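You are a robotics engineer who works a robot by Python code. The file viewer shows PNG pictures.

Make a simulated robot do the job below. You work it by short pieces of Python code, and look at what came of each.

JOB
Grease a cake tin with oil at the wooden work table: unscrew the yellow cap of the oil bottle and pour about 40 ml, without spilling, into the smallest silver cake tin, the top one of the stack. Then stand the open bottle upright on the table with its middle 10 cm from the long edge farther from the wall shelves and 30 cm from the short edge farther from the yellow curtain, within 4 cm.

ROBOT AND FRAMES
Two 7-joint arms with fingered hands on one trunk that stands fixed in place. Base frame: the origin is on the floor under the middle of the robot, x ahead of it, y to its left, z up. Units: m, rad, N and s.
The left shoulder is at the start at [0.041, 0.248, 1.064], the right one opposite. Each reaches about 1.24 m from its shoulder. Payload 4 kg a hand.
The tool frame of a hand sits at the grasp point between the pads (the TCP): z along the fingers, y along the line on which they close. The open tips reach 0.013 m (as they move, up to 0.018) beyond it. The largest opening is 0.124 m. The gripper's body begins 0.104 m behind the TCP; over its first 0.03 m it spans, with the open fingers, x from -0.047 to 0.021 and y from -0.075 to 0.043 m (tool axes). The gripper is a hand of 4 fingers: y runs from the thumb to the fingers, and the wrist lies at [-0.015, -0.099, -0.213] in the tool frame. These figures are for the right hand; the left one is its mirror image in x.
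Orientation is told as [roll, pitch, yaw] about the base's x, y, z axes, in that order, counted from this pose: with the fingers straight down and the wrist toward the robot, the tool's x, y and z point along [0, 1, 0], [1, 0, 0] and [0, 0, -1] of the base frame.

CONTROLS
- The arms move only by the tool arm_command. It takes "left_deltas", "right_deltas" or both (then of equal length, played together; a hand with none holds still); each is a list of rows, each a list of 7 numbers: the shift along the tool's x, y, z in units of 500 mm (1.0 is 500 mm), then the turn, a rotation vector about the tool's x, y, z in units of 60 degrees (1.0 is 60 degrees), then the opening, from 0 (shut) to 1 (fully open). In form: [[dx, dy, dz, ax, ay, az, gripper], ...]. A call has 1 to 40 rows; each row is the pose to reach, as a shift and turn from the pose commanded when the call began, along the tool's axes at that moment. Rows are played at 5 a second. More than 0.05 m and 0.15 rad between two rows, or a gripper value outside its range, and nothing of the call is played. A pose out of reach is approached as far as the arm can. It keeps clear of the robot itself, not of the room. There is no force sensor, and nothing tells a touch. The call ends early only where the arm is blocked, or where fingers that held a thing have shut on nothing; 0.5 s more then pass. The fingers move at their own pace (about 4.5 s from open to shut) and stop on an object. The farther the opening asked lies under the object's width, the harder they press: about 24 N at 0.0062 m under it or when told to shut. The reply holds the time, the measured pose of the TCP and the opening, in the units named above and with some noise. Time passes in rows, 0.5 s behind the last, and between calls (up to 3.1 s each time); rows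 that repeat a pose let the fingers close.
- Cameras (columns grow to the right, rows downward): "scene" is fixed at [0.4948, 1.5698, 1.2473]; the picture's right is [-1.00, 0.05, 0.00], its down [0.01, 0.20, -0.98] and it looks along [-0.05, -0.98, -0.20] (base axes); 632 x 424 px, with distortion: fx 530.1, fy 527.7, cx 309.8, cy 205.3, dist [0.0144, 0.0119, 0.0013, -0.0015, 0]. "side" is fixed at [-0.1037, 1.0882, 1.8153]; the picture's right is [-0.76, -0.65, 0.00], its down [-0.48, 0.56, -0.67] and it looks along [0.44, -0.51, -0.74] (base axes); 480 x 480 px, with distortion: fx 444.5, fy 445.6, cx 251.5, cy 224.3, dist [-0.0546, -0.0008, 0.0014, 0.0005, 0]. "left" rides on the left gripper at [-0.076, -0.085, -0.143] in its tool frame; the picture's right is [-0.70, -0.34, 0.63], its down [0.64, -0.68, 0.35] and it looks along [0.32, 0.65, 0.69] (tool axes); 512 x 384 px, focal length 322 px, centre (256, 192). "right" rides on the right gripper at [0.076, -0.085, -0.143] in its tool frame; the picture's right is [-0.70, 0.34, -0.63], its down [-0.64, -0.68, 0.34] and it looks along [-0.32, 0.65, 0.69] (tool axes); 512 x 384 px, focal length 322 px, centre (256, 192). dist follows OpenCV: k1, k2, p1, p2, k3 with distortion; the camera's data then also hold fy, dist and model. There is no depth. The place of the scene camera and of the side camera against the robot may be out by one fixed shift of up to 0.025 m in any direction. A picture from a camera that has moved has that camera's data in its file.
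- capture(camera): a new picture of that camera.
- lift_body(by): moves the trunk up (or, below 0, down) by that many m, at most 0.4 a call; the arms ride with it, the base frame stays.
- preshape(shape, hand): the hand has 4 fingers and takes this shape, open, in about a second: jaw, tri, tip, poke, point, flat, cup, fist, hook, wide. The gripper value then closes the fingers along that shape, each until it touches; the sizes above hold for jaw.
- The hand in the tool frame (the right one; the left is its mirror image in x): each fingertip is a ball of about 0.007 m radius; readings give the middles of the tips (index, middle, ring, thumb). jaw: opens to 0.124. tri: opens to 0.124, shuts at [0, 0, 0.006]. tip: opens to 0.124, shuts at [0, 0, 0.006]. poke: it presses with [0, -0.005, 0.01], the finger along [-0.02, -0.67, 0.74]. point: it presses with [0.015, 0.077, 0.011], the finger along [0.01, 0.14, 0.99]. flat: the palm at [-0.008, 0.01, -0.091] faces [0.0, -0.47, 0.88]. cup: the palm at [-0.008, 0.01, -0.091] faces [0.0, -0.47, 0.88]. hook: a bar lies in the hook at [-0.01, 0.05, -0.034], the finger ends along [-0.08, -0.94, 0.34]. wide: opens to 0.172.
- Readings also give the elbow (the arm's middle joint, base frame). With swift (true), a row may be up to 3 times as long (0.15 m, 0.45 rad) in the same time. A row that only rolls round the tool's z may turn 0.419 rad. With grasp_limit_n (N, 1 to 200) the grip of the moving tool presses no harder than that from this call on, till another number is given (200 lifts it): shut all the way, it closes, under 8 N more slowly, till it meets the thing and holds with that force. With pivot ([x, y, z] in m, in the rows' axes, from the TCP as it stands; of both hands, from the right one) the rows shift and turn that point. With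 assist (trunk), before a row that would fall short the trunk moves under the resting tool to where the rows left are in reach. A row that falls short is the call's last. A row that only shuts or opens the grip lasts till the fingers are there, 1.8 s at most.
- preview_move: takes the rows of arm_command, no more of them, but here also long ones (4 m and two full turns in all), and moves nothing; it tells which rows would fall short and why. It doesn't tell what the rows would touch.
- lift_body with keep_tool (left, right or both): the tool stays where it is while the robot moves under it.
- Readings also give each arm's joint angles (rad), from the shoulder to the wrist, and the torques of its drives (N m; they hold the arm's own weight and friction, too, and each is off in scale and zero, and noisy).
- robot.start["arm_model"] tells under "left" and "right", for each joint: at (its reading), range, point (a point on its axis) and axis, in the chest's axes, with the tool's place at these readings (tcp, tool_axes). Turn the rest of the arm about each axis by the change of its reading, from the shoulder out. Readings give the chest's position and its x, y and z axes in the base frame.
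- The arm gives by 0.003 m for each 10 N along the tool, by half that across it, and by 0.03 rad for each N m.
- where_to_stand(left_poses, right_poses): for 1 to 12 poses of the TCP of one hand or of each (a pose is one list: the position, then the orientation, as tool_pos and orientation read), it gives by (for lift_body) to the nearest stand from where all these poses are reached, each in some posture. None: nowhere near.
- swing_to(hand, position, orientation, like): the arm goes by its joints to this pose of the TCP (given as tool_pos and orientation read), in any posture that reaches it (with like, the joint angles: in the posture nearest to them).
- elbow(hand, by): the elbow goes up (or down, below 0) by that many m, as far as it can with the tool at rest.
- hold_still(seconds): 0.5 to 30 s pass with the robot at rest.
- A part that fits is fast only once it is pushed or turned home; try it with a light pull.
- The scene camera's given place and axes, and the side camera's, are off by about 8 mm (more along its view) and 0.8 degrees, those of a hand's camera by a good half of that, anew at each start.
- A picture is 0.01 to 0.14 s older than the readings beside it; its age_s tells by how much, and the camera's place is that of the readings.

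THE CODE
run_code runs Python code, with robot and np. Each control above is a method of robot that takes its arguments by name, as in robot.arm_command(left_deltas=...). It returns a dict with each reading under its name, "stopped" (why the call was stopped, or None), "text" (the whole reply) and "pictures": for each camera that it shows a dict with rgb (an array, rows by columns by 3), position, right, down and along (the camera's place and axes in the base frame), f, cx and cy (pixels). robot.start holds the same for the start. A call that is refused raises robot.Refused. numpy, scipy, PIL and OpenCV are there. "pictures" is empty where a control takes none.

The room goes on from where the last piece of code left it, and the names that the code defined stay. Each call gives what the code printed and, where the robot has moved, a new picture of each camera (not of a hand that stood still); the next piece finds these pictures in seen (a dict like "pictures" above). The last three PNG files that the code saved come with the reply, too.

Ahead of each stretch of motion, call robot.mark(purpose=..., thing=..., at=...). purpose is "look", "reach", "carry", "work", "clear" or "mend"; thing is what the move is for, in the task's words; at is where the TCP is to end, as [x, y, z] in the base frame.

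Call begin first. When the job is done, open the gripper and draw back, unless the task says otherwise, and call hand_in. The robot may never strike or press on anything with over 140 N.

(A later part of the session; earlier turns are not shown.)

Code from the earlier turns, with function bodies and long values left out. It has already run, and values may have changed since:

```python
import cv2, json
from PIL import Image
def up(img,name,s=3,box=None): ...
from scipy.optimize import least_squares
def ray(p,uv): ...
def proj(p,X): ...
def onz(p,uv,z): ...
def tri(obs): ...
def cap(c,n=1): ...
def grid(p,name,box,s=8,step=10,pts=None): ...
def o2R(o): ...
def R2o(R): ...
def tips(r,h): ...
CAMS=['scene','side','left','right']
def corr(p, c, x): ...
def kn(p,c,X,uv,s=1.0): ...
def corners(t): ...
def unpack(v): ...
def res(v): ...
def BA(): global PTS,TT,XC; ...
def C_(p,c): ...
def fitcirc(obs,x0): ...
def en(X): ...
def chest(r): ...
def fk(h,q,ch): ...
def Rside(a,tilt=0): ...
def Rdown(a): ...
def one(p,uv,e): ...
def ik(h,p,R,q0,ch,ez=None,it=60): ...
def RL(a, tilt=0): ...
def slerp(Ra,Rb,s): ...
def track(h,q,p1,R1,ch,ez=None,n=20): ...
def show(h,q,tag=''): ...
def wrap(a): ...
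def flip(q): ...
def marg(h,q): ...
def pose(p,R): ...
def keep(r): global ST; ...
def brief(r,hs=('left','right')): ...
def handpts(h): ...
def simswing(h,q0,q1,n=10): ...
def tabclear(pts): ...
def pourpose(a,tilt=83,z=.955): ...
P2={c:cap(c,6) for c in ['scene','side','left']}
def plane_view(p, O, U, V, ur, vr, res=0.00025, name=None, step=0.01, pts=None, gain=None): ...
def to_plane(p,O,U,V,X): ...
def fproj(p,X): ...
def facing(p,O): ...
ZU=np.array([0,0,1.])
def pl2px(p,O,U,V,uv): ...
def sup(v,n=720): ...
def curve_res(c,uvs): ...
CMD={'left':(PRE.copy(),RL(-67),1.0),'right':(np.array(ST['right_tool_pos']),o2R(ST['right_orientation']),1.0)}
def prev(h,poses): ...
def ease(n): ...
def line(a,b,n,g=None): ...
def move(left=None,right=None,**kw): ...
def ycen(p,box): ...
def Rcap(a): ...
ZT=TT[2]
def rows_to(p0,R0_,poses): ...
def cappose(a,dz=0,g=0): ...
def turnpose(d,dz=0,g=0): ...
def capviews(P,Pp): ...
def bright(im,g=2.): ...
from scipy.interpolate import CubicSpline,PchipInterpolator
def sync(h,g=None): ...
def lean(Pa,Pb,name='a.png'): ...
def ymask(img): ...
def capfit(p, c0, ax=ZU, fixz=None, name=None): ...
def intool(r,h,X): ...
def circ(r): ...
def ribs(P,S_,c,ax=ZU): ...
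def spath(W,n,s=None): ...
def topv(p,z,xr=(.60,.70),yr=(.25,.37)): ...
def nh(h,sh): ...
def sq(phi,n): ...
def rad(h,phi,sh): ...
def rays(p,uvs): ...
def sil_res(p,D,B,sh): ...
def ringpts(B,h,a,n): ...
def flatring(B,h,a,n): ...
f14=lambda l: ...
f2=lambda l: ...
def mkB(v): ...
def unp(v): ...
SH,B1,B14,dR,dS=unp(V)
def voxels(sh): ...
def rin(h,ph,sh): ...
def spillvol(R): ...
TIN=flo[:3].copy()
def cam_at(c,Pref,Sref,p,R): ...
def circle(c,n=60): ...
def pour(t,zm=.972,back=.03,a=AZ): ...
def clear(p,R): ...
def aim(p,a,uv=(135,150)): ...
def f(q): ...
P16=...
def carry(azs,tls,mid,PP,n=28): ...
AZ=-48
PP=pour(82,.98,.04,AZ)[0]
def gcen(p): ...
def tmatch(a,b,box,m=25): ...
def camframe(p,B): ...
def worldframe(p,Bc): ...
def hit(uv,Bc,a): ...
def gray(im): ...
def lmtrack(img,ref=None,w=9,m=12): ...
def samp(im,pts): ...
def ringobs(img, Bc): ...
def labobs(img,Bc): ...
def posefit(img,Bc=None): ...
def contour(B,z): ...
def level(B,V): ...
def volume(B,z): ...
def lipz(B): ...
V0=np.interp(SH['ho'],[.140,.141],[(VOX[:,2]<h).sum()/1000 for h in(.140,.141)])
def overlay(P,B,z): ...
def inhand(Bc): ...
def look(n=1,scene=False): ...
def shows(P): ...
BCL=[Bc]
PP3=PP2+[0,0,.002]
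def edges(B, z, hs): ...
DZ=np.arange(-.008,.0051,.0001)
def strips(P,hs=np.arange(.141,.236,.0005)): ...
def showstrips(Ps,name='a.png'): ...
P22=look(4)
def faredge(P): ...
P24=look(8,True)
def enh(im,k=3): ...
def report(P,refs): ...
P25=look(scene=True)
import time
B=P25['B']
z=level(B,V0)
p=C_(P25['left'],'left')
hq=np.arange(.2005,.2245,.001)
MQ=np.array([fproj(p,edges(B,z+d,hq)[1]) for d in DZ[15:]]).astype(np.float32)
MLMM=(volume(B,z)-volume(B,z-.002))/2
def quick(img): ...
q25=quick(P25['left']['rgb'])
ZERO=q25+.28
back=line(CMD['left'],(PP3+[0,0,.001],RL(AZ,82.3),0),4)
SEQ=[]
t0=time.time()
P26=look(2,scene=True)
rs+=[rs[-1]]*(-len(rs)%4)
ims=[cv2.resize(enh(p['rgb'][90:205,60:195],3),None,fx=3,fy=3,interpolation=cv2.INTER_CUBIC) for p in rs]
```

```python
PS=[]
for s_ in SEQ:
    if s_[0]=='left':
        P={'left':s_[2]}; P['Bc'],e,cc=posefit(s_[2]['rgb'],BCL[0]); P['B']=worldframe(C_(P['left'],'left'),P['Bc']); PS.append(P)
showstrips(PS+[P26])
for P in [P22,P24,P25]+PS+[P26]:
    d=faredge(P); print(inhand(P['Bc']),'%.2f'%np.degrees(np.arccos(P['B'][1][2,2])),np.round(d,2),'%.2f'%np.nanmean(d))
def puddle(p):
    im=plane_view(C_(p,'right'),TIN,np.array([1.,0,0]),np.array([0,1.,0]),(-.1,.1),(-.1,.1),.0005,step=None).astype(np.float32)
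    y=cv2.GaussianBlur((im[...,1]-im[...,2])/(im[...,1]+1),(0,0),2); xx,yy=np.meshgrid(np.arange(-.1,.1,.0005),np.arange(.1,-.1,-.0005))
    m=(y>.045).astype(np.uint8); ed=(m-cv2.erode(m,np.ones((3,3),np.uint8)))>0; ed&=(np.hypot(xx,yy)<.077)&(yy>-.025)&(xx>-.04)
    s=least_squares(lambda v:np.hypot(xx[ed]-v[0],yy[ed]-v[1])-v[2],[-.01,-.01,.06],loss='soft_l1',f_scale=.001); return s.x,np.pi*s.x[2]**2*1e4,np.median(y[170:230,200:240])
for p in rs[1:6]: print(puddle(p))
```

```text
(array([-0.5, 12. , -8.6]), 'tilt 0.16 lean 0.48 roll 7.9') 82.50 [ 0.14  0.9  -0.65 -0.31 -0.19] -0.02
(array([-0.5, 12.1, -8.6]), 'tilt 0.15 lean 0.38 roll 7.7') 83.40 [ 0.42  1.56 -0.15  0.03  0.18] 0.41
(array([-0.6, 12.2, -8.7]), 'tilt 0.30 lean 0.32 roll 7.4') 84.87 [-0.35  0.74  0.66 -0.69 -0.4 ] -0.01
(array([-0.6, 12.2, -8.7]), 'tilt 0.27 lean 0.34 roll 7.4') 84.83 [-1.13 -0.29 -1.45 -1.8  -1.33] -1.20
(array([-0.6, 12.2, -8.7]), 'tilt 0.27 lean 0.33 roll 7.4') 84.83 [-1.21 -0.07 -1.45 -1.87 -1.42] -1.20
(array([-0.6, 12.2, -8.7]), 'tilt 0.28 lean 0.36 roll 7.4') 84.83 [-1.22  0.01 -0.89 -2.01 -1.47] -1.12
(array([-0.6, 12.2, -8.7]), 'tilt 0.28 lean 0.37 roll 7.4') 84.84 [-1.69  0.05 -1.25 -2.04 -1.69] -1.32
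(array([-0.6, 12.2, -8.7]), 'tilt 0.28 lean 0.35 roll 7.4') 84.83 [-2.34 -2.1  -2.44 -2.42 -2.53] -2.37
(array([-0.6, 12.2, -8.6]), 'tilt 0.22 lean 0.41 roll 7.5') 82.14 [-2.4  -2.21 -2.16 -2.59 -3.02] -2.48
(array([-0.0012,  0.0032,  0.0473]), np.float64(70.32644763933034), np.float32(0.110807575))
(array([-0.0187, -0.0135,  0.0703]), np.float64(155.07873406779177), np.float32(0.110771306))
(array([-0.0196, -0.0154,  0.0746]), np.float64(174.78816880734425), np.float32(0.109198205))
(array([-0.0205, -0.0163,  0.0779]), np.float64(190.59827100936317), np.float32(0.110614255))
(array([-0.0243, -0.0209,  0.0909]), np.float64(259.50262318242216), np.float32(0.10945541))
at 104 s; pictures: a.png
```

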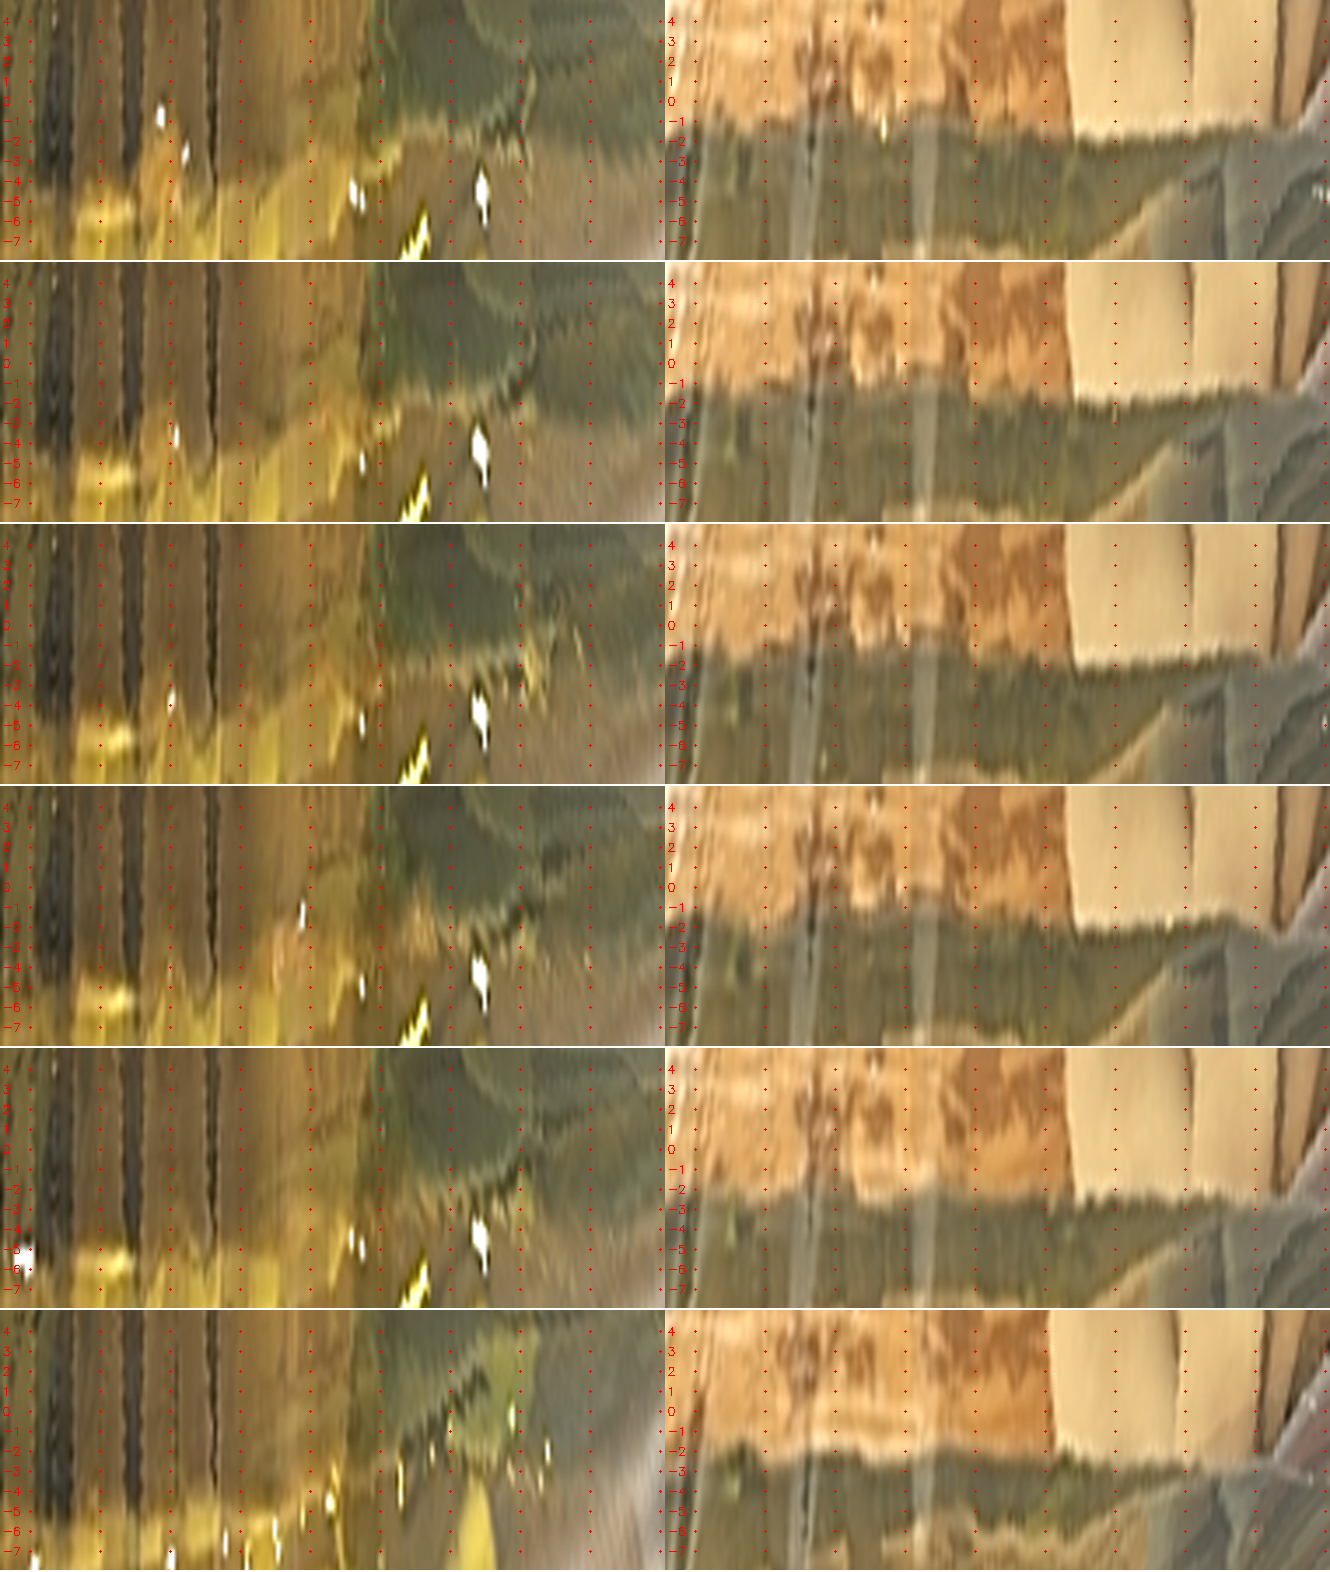

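```python
CN=corners(TT); E=np.array([np.cos(TT[3]),np.sin(TT[3]),0]); N=np.array([np.sin(TT[3]),-np.cos(TT[3]),0])
TGT=CN['A']+.299*E+.096*N; AZ2=-63
RF=RL(AZ2,-.5); PF=TGT-RF@np.array([0,.0115,-.0085]); PF[2]=.959; print(TGT,PF)
n=30; s=ease(n); k=[0,.3,.62,.85,1]
W=PchipInterpolator(k,[CMD['left'][0],PP+[.006,-.008,.022],[.447,.455,.997],PF+[-.008,.028,.032],PF+[0,0,.013]])(s)
az=PchipInterpolator(k,[AZ,-54,-61,AZ2,AZ2])(s); tl=PchipInterpolator(k,[82.3,40,7,0,-.5])(s)
rows=[(W[i],RL(az[i],tl[i]),0) for i in range(n)]
CH=chest(ST); q=np.array(ST['left_joint angles']); print(np.abs(np.diff(tl)).max())
for i,(p,R,g) in enumerate(rows):
    q,e,m=track('left',q,p,R,CH,None,2)
    if i%3==2: show('left',q,str(clear(p,R))+' %.3f'%tabclear(fk('left',q,CH)[2]))
pv=prev('left',rows+[(PF,RF,0)])
```

```text
[0.4967 0.3525 0.8374] [0.4903 0.3397 0.959 ]
6.025798493693202
[0.064 0.029 0.052 0.038] 0.150 [-0.82  0.79  0.82  2.15  1.74 -1.03  2.  ] tcp [0.416 0.553 0.973] elb [-0.228  0.639  1.017] en [ 1.013 -0.214] wr [0.248 0.69  1.066]
[0.049 0.045 0.053 0.03 ] 0.142 [-0.8   0.74  0.82  2.18  1.68 -0.97  1.85] tcp [0.416 0.552 0.978] elb [-0.235  0.622  0.999] en [ 1.007 -0.232] wr [0.238 0.681 1.063]
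[0.034 0.06  0.06  0.036] 0.127 [-0.75  0.67  0.81  2.2   1.63 -0.88  1.6 ] tcp [0.417 0.547 0.985] elb [-0.241  0.595  0.97 ] en [ 0.991 -0.255] wr [0.228 0.67  1.052]
[0.026 0.066 0.072 0.039] 0.104 [-0.69  0.59  0.78  2.2   1.64 -0.81  1.28] tcp [0.419 0.535 0.991] elb [-0.237  0.56   0.932] en [ 0.964 -0.277] wr [0.223 0.658 1.033]
[0.028 0.076 0.092 0.041] 0.076 [-0.58  0.5   0.71  2.22  1.68 -0.75  0.93] tcp [0.433 0.495 0.995] elb [-0.215  0.519  0.885] en [ 0.92 -0.29] wr [0.237 0.626 1.009]
[0.034 0.1   0.105 0.063] 0.057 [-0.5   0.44  0.62  2.24  1.68 -0.71  0.73] tcp [0.451 0.445 0.997] elb [-0.19   0.489  0.853] en [ 0.881 -0.294] wr [0.261 0.584 0.992]
[0.034 0.14  0.108 0.089] 0.047 [-0.44  0.41  0.5   2.27  1.6  -0.65  0.68] tcp [0.474 0.389 0.994] elb [-0.165  0.471  0.832] en [ 0.851 -0.289] wr [0.288 0.533 0.98 ]
[0.028 0.168 0.103 0.105] 0.043 [-0.42  0.39  0.43  2.28  1.53 -0.62  0.69] tcp [0.486 0.357 0.987] elb [-0.155  0.459  0.822] en [ 0.835 -0.29 ] wr [0.301 0.502 0.972]
[0.018 0.181 0.092 0.112] 0.037 [-0.41  0.37  0.39  2.27  1.5  -0.61  0.67] tcp [0.49  0.343 0.977] elb [-0.153  0.45   0.817] en [ 0.827 -0.295] wr [0.305 0.488 0.961]
[0.013 0.184 0.088 0.114] 0.035 [-0.41  0.36  0.38  2.27  1.5  -0.6   0.66] tcp [0.49  0.34  0.972] elb [-0.154  0.446  0.816] en [ 0.825 -0.298] wr [0.305 0.485 0.956]
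every row is in reach
left fingertips at the last pose, as now bent (base frame): [[0.538, 0.359, 0.967], [0.539, 0.36, 0.95], [0.538, 0.365, 0.934], [0.457, 0.315, 0.956]]
at 104 s; pictures: scene, side
```

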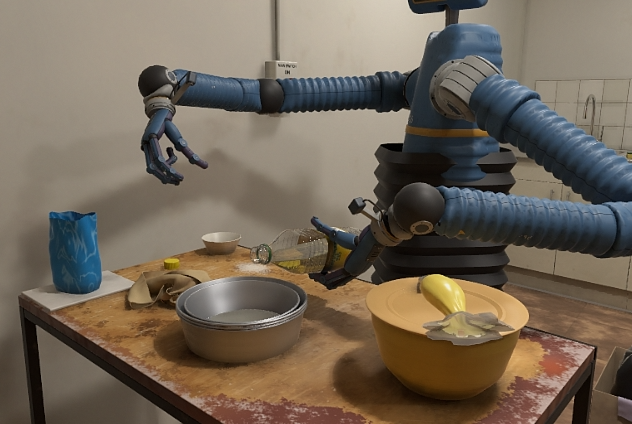

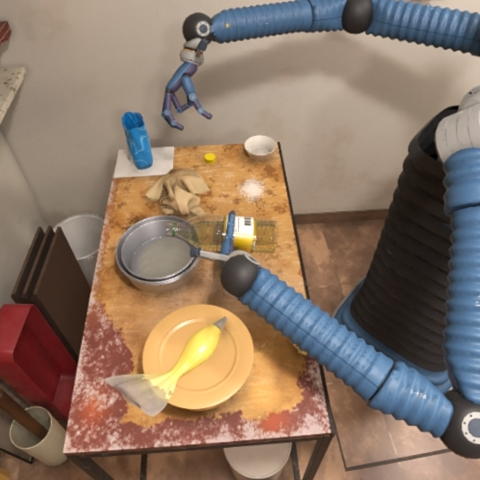

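```python
robot.mark(purpose='carry',thing='oil bottle',at=[float(x) for x in PF])
r=move(left=rows); brief(r,['left']); print(r['left_fingertips'],'forearm clear',tabclear(fk('left',r['left_joint angles'],chest(r))[2]))
P27={c:cap(c,1) for c in['left']}; S27=ST
Bc,e,cc=posefit(P27['left']['rgb'],BCL[0]); B=worldframe(C_(P27['left'],'left'),Bc); print(round(e,2),np.round(cc,2),inhand(Bc),B[0],B[1][:,2],en(B[0]))
p=C_(P27['left'],'left'); plane_view(p,B[0],facing(p,B[0]),ZU,(-.06,.06),(.10,.17),.0001,'a.png',pts=np.vstack([flatring(B,SH['ho']-d,SH['ao'],SH['n'])[::8] for d in(0,.0074)]))
```

```text
left pos err mm [ 0.   0.8 -0.5] rot err deg [ 0.12  0.11 -0.18]
t 110.6 stopped None chest [-0.0234, 0.0059, 1.2703]
left [0.4903, 0.3405, 0.9715] [-1.568, -0.008, 0.468] w 0.0903 elb [-0.1554, 0.443, 0.8166] [ 0.824 -0.302] 
   q [-0.415, 0.354, 0.393, 2.278, 1.506, -0.613, 0.651] tau [7.94, 12.11, 9.09, 14.76, 0.96, 1.72, -0.67]
[[-0.0081, 0.0518, 0.005], [0.0079, 0.052, 0.005], [0.0254, 0.0547, 0.0003], [0.0021, -0.0401, 0.0075]] forearm clear 0.03858992347343622
0.44 [0.87 0.95 0.94 0.84 0.98 0.94 0.85] (array([ 0.2, 12. , -8.2]), 'tilt 0.36 lean -0.21 roll 7.9') [0.4976 0.353  0.8502] [-0.0022 -0.0016  1.    ] [0.2987 0.0971 0.8502]
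at 111 s; pictures: scene, left, side, a.png
```

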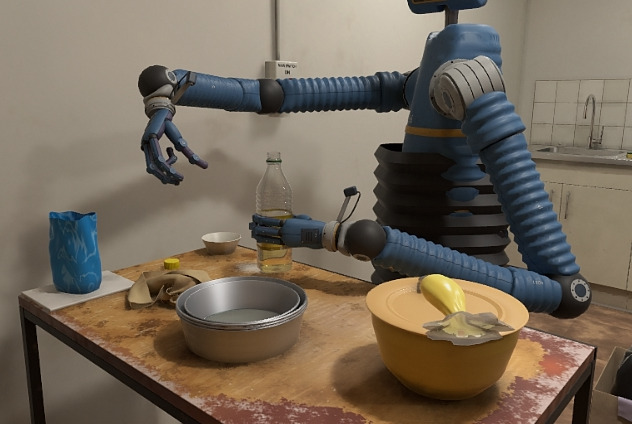

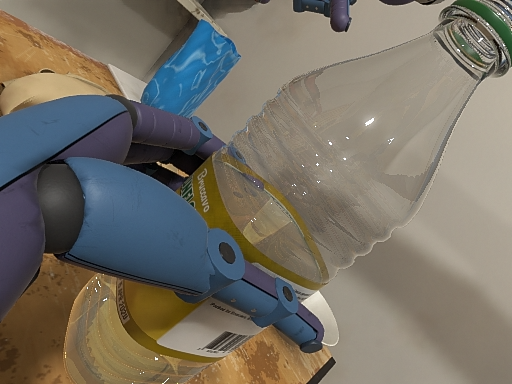

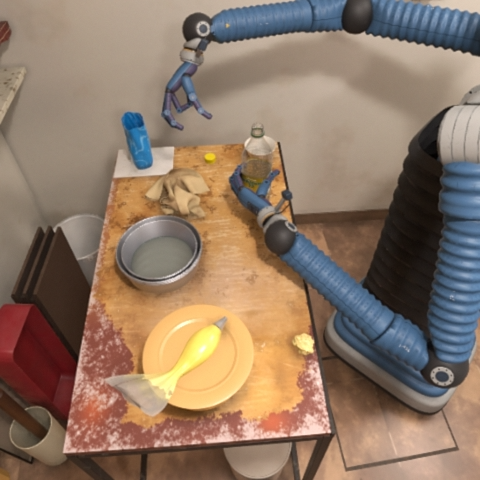

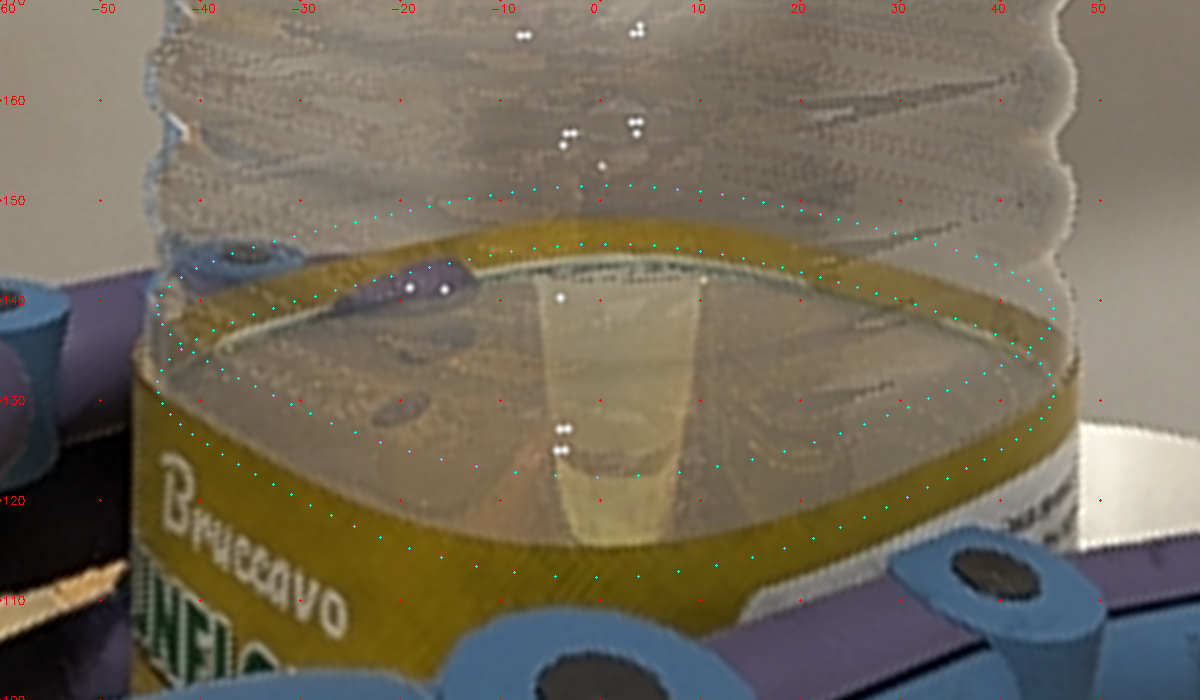

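```python
PD=PF+[0,0,-.0012]
r=move(left=line(CMD['left'],(PD,RF,0),5)); brief(r,['left']); print('forearm clear',tabclear(fk('left',r['left_joint angles'],chest(r))[2]))
P28={c:cap(c,1) for c in['left']}; S28=ST
Bc,e,cc=posefit(P28['left']['rgb'],Bc); B=worldframe(C_(P28['left'],'left'),Bc); print(round(e,2),inhand(Bc),B[0],B[1][:,2],en(B[0])); P28['B']=B
p=C_(P28['left'],'left'); plane_view(p,B[0],facing(p,B[0]),ZU,(-.06,.06),(.10,.17),.0001,'a.png',pts=np.vstack([flatring(B,SH['ho']-d,SH['ao'],SH['n'])[::8] for d in(0,.0074)]))
yv,zv=RF[:,1],RF[:,2]
PO=PD+.005*yv; PR=PO-.115*zv-.01*yv+[0,0,.07]
n=11; W=spath([PO,PO-.035*zv+[0,0,.004],PO-.075*zv+[0,0,.025],PR],n); ret=[(W[i],RF,1.) for i in range(n)]
CH=chest(ST); q=np.array(ST['left_joint angles'])
for p_,R,g in ret[::2]:
    q,e,m=track('left',q,p_,R,CH,None,2); show('left',q,'%.3f'%tabclear(fk('left',q,CH)[2]))
pv=prev('left',ret)
```

```text
left pos err mm [1.1 0.2 0.7] rot err deg [ 0.18  0.01 -0.18]
t 112.0 stopped None chest [-0.0236, 0.0058, 1.2703]
left [0.4914, 0.3399, 0.9585] [-1.568, -0.01, 0.468] w 0.0899 elb [-0.1574, 0.4355, 0.8156] [ 0.82  -0.308] 
   q [-0.419, 0.342, 0.384, 2.258, 1.534, -0.611, 0.6] tau [5.78, 12.42, 8.56, 13.46, 0.68, 0.88, -0.8]
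forearm clear 0.0300819311794632
0.41 (array([-0.1, 11.9, -8.1]), 'tilt 0.51 lean -0.46 roll 7.8') [0.4978 0.3524 0.838 ] [-0.0059  0.0008  1.    ] [0.2981 0.0967 0.838 ]
0.024 [-0.41  0.35  0.39  2.24  1.55 -0.61  0.59] tcp [0.493 0.345 0.958] elb [-0.153  0.439  0.815] en [ 0.819 -0.303] wr [0.308 0.49  0.942]
0.025 [-0.43  0.35  0.43  2.23  1.61 -0.64  0.56] tcp [0.483 0.365 0.96 ] elb [-0.162  0.444  0.82 ] en [ 0.829 -0.306] wr [0.298 0.51  0.944]
0.033 [-0.46  0.37  0.5   2.23  1.69 -0.67  0.54] tcp [0.468 0.395 0.972] elb [-0.173  0.454  0.829] en [ 0.844 -0.306] wr [0.283 0.54  0.956]
0.048 [-0.48  0.39  0.58  2.24  1.74 -0.7   0.55] tcp [0.453 0.42  0.994] elb [-0.183  0.467  0.84 ] en [ 0.86  -0.304] wr [0.268 0.565 0.978]
0.065 [-0.5   0.41  0.64  2.27  1.77 -0.72  0.59] tcp [0.439 0.435 1.017] elb [-0.191  0.478  0.849] en [ 0.873 -0.302] wr [0.254 0.58  1.001]
0.072 [-0.51  0.42  0.66  2.28  1.78 -0.73  0.6 ] tcp [0.434 0.44  1.028] elb [-0.194  0.483  0.853] en [ 0.879 -0.301] wr [0.249 0.585 1.012]
every row is in reach
left fingertips at the last pose, as now bent (base frame): [[0.482, 0.459, 1.036], [0.482, 0.459, 1.019], [0.482, 0.464, 1.002], [0.402, 0.414, 1.025]]
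at 112 s; pictures: scene, left, side, a.png
```

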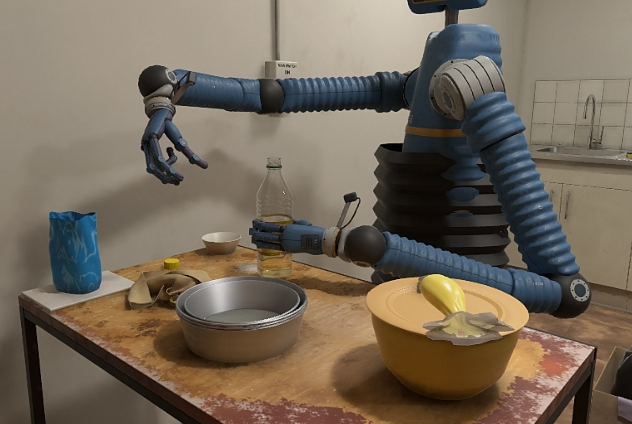

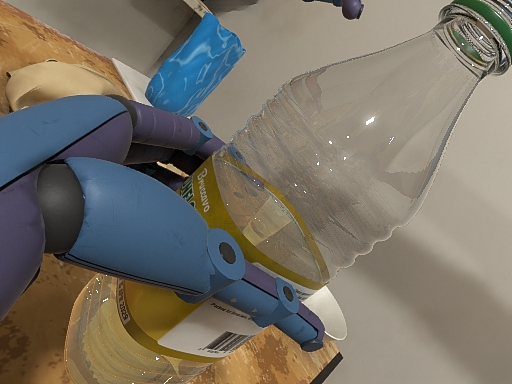

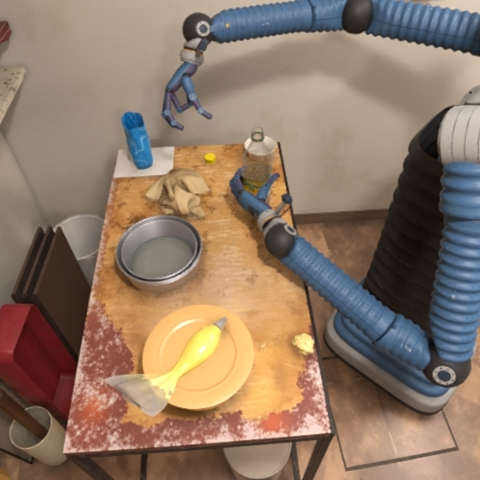

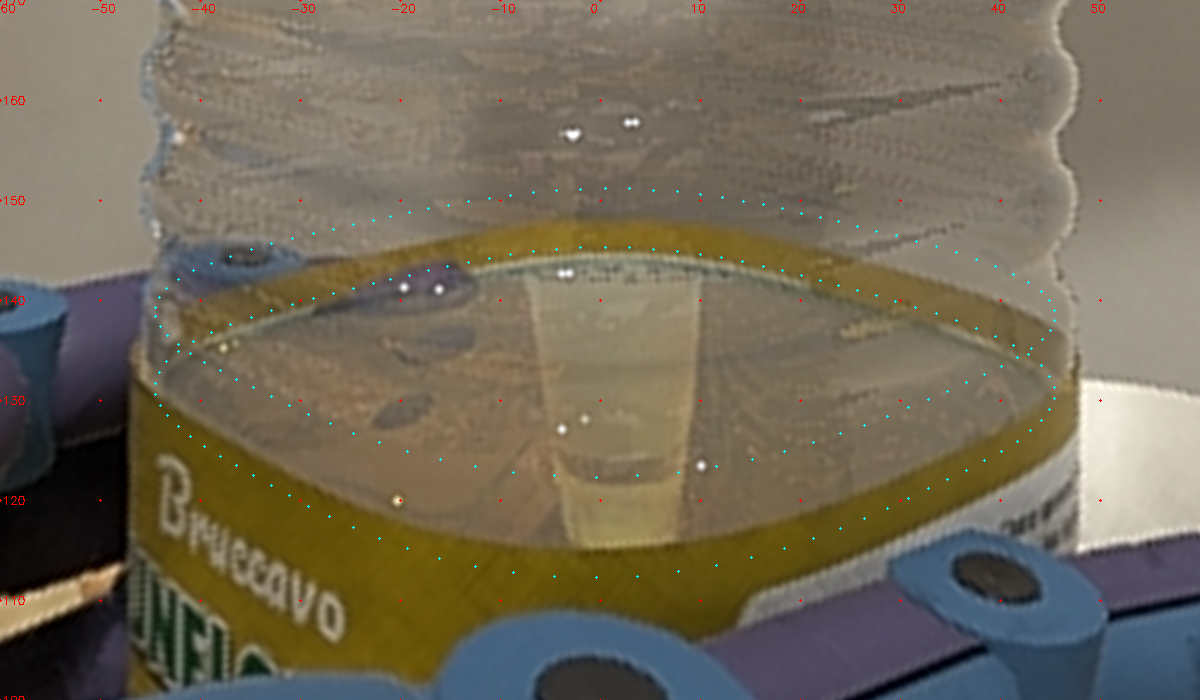

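```python
robot.mark(purpose='clear',thing='oil bottle',at=[float(x) for x in PR])
r=move(left=[(PD,RF,1.)]); print(r['left_gripper_width'],r['left_fingertips'])
if r['left_gripper_width']>.112:
    W=spath([PD,PO-.02*zv+[0,0,.002],PO-.075*zv+[0,0,.025],PR],n); ret=[(W[i],RF,1.) for i in range(n)]
    r=move(left=ret); brief(r)
P29={c:cap(c,2) for c in CAMS}; S29=ST
Bt=np.array([.4978,.3524,ZT]); ims=[]
for c in('scene','side','left'):
    p=C_(P29[c],c); ims.append(plane_view(p,Bt,facing(p,Bt),ZU,(-.07,.07),(-.04,.30),.00035))
Image.fromarray(np.hstack(ims)).save('a.png')
ims=[plane_view(C_(P['side'],'side'),CN['A'],-N,-E,(-.6,.05),(-1.0,.05),.001,step=.1) for P in(P2,P29)]; Image.fromarray(np.hstack(ims)).save('b.png')
Image.fromarray(np.hstack([cv2.resize(enh(P['right']['rgb'][50:,:260],1.6),None,fx=3,fy=3,interpolation=cv2.INTER_CUBIC) for P in(P16,P29)])).save('c.png')
```

```text
left pos err mm [-0.2 -0.6 -0.3] rot err deg [ 0.23 -0.09 -0.18]
0.1236 [[-0.0072, 0.0701, 0.0042], [0.0088, 0.0692, 0.0039], [0.0257, 0.0693, 0.0009], [0.0002, -0.0701, 0.0006]]
left pos err mm [0.2 0.8 1. ] rot err deg [ 0.23 -0.09 -0.18]
t 116.7 stopped None chest [-0.0251, 0.0062, 1.269]
left [0.4338, 0.4407, 1.0288] [-1.568, -0.012, 0.468] w 0.1236 elb [-0.1968, 0.4821, 0.8554] [ 0.881 -0.303] 
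   q [-0.517, 0.424, 0.672, 2.29, 1.777, -0.728, 0.607] tau [-1.24, 13.46, 10.24, 9.2, 0.19, 0.65, -1.01]
right [0.6739, 0.4081, 1.0932] [0.643, 0.266, 0.966] w 0.0676 elb [0.5218, -0.1399, 1.2536] [-0.067 -0.234] 
   q [1.531, -0.138, -1.468, 1.007, -1.208, 1.114, -2.766] tau [57.41, -1.93, 11.4, 2.06, 0.34, 0.01, -0.26]
at 117 s; pictures: scene, left, side, a.png, b.png, c.png
```

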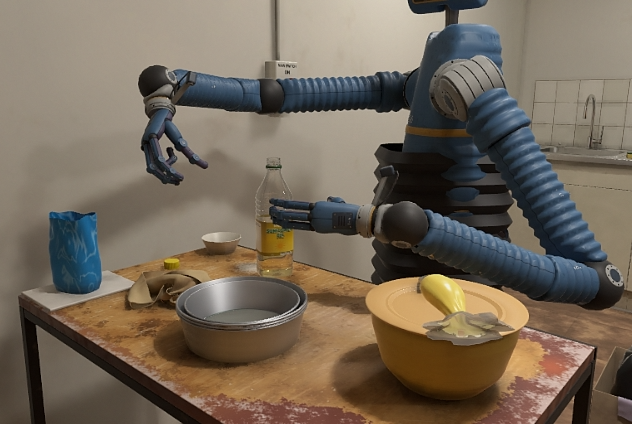

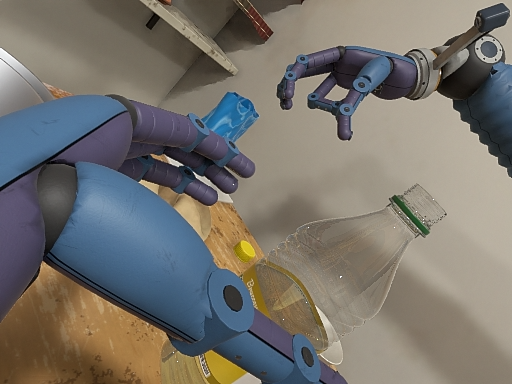

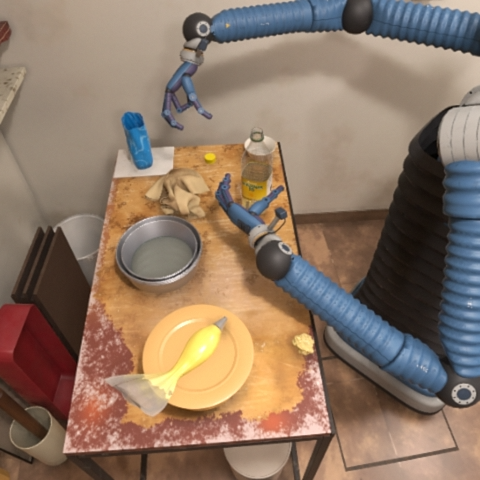

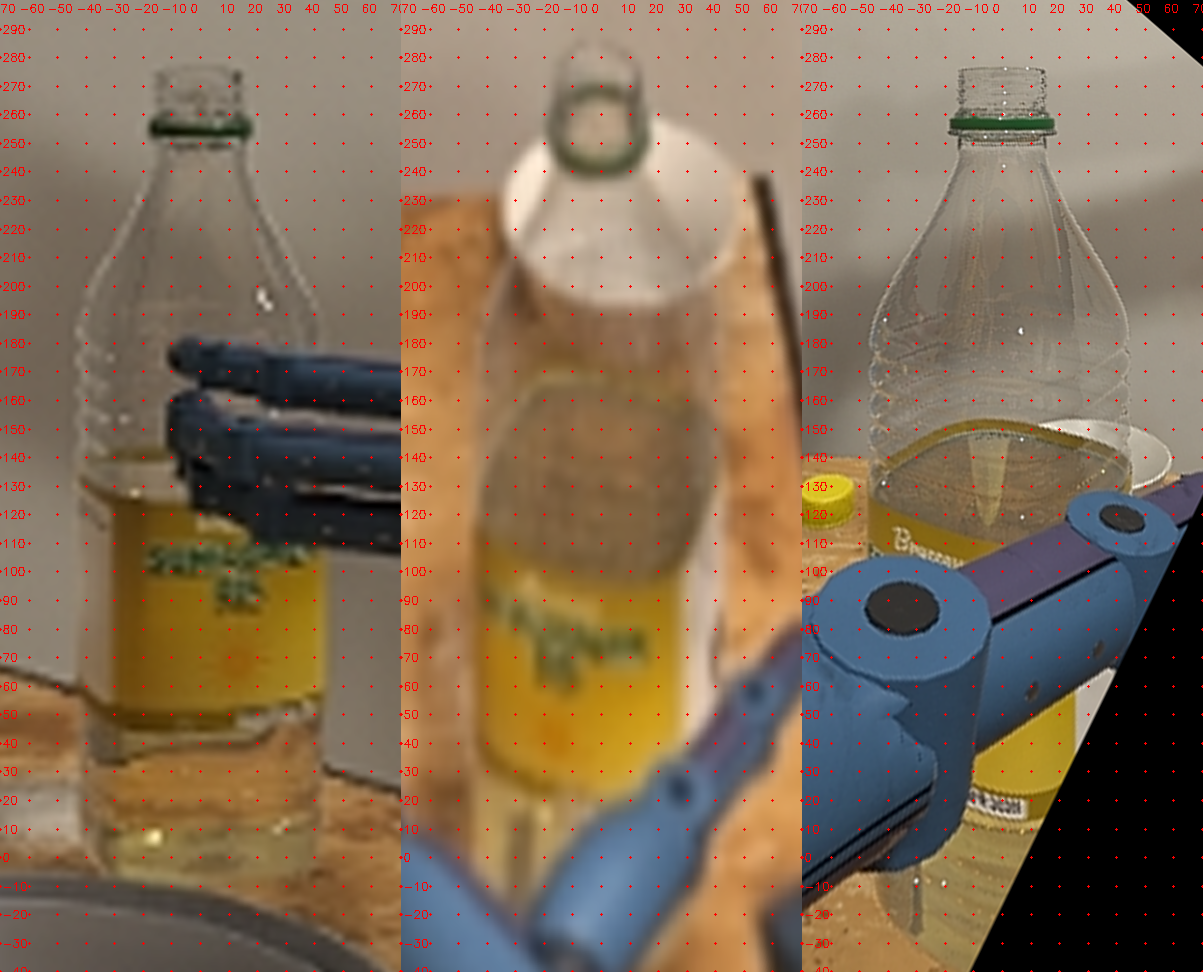

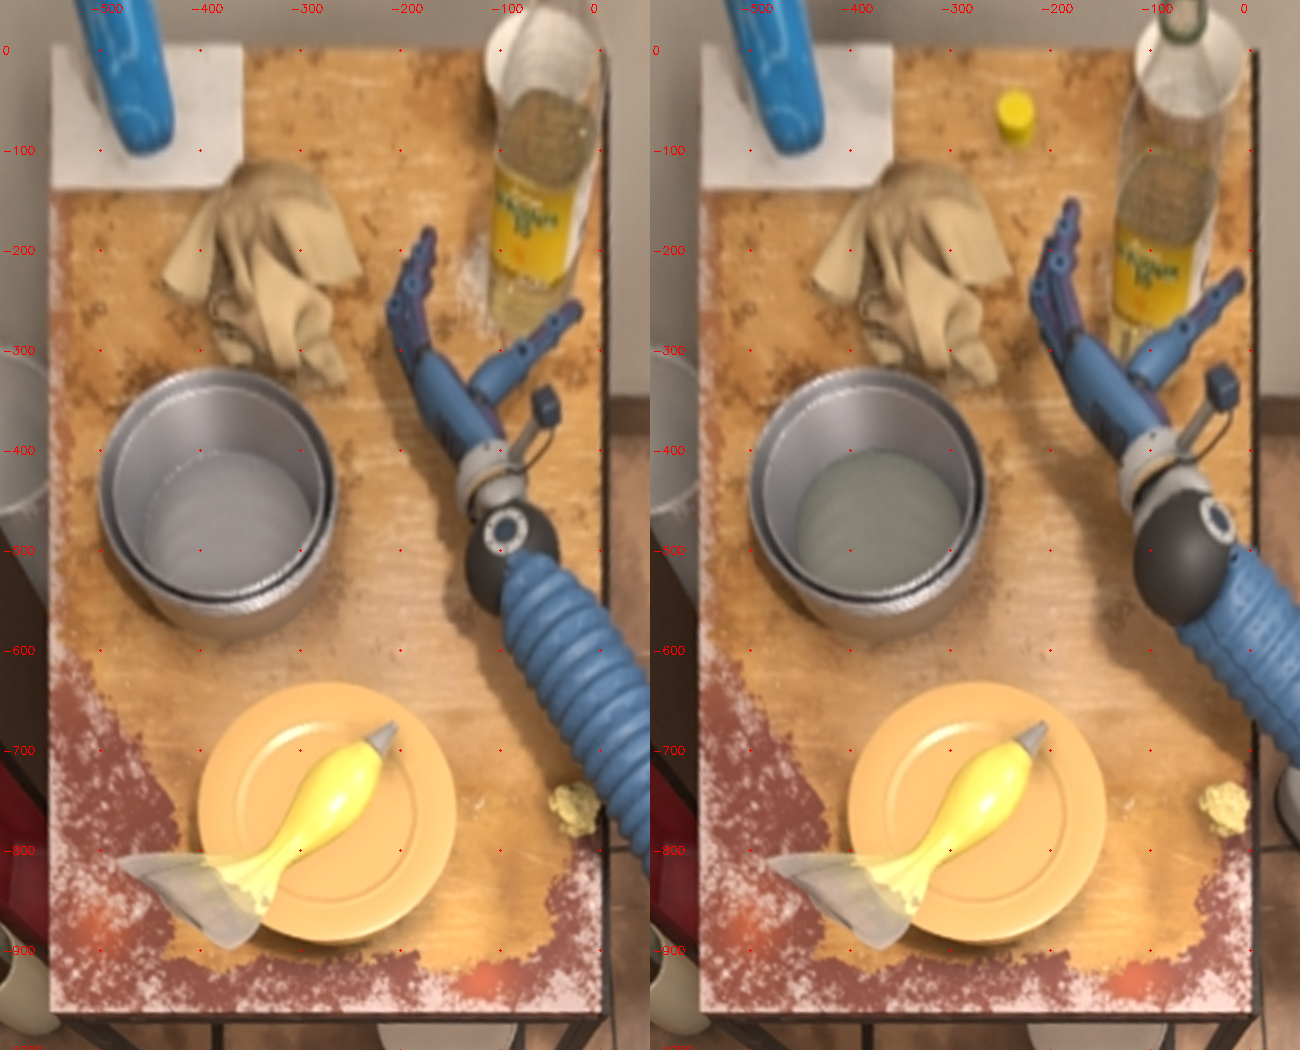

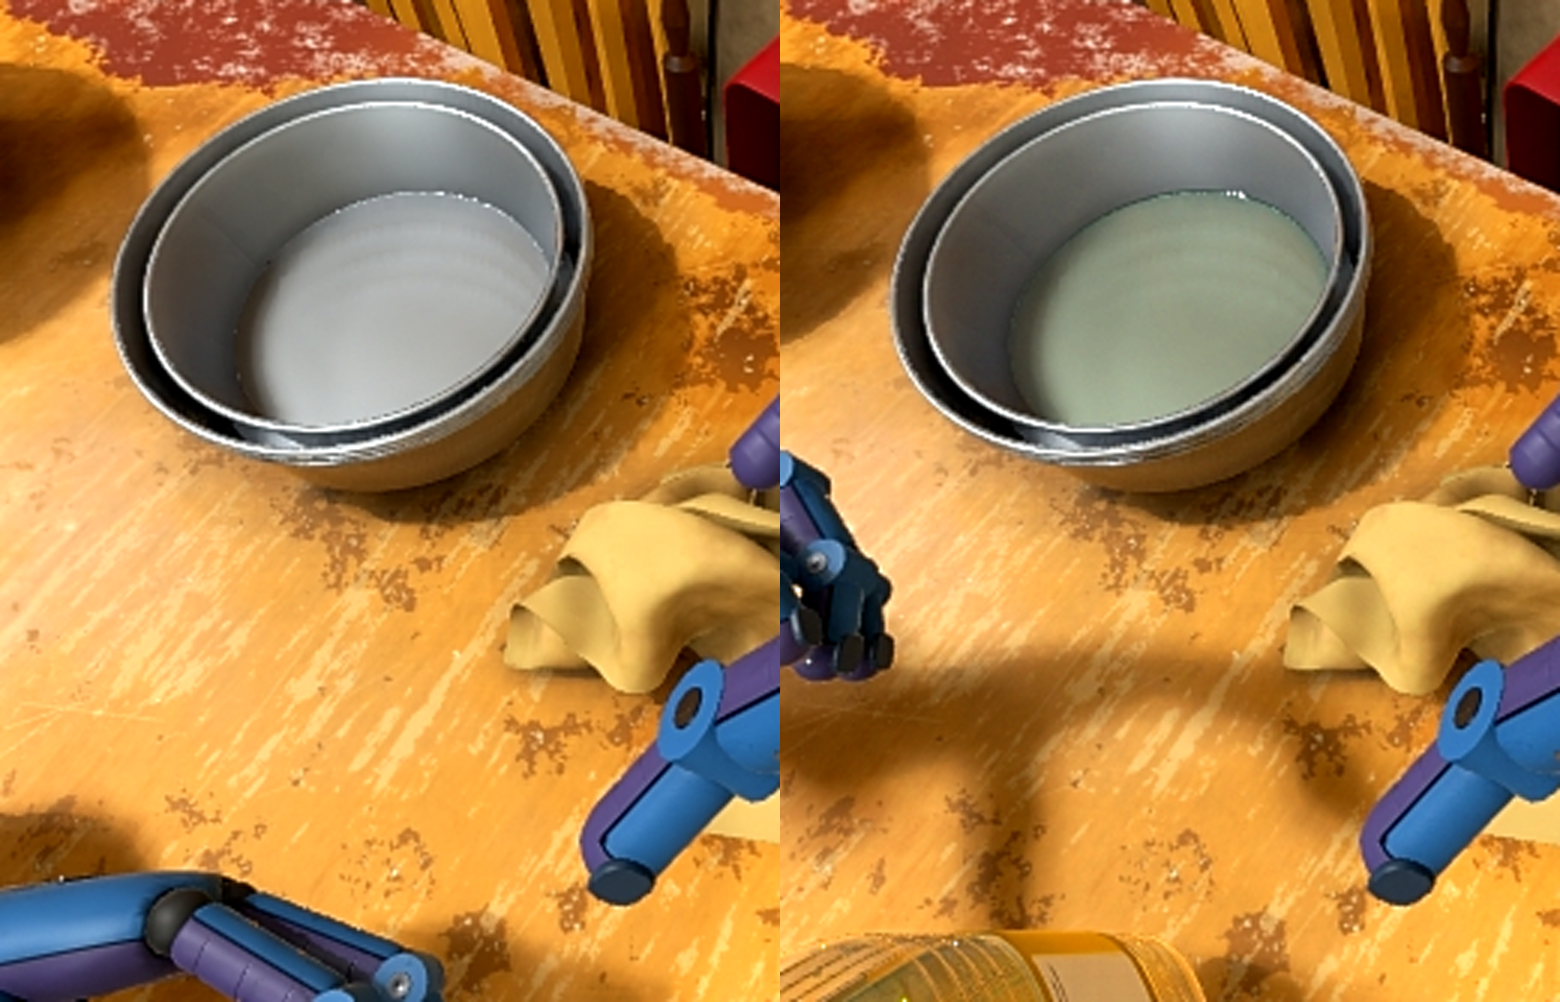

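Request:
hand_in()

```text
Handed in.
```

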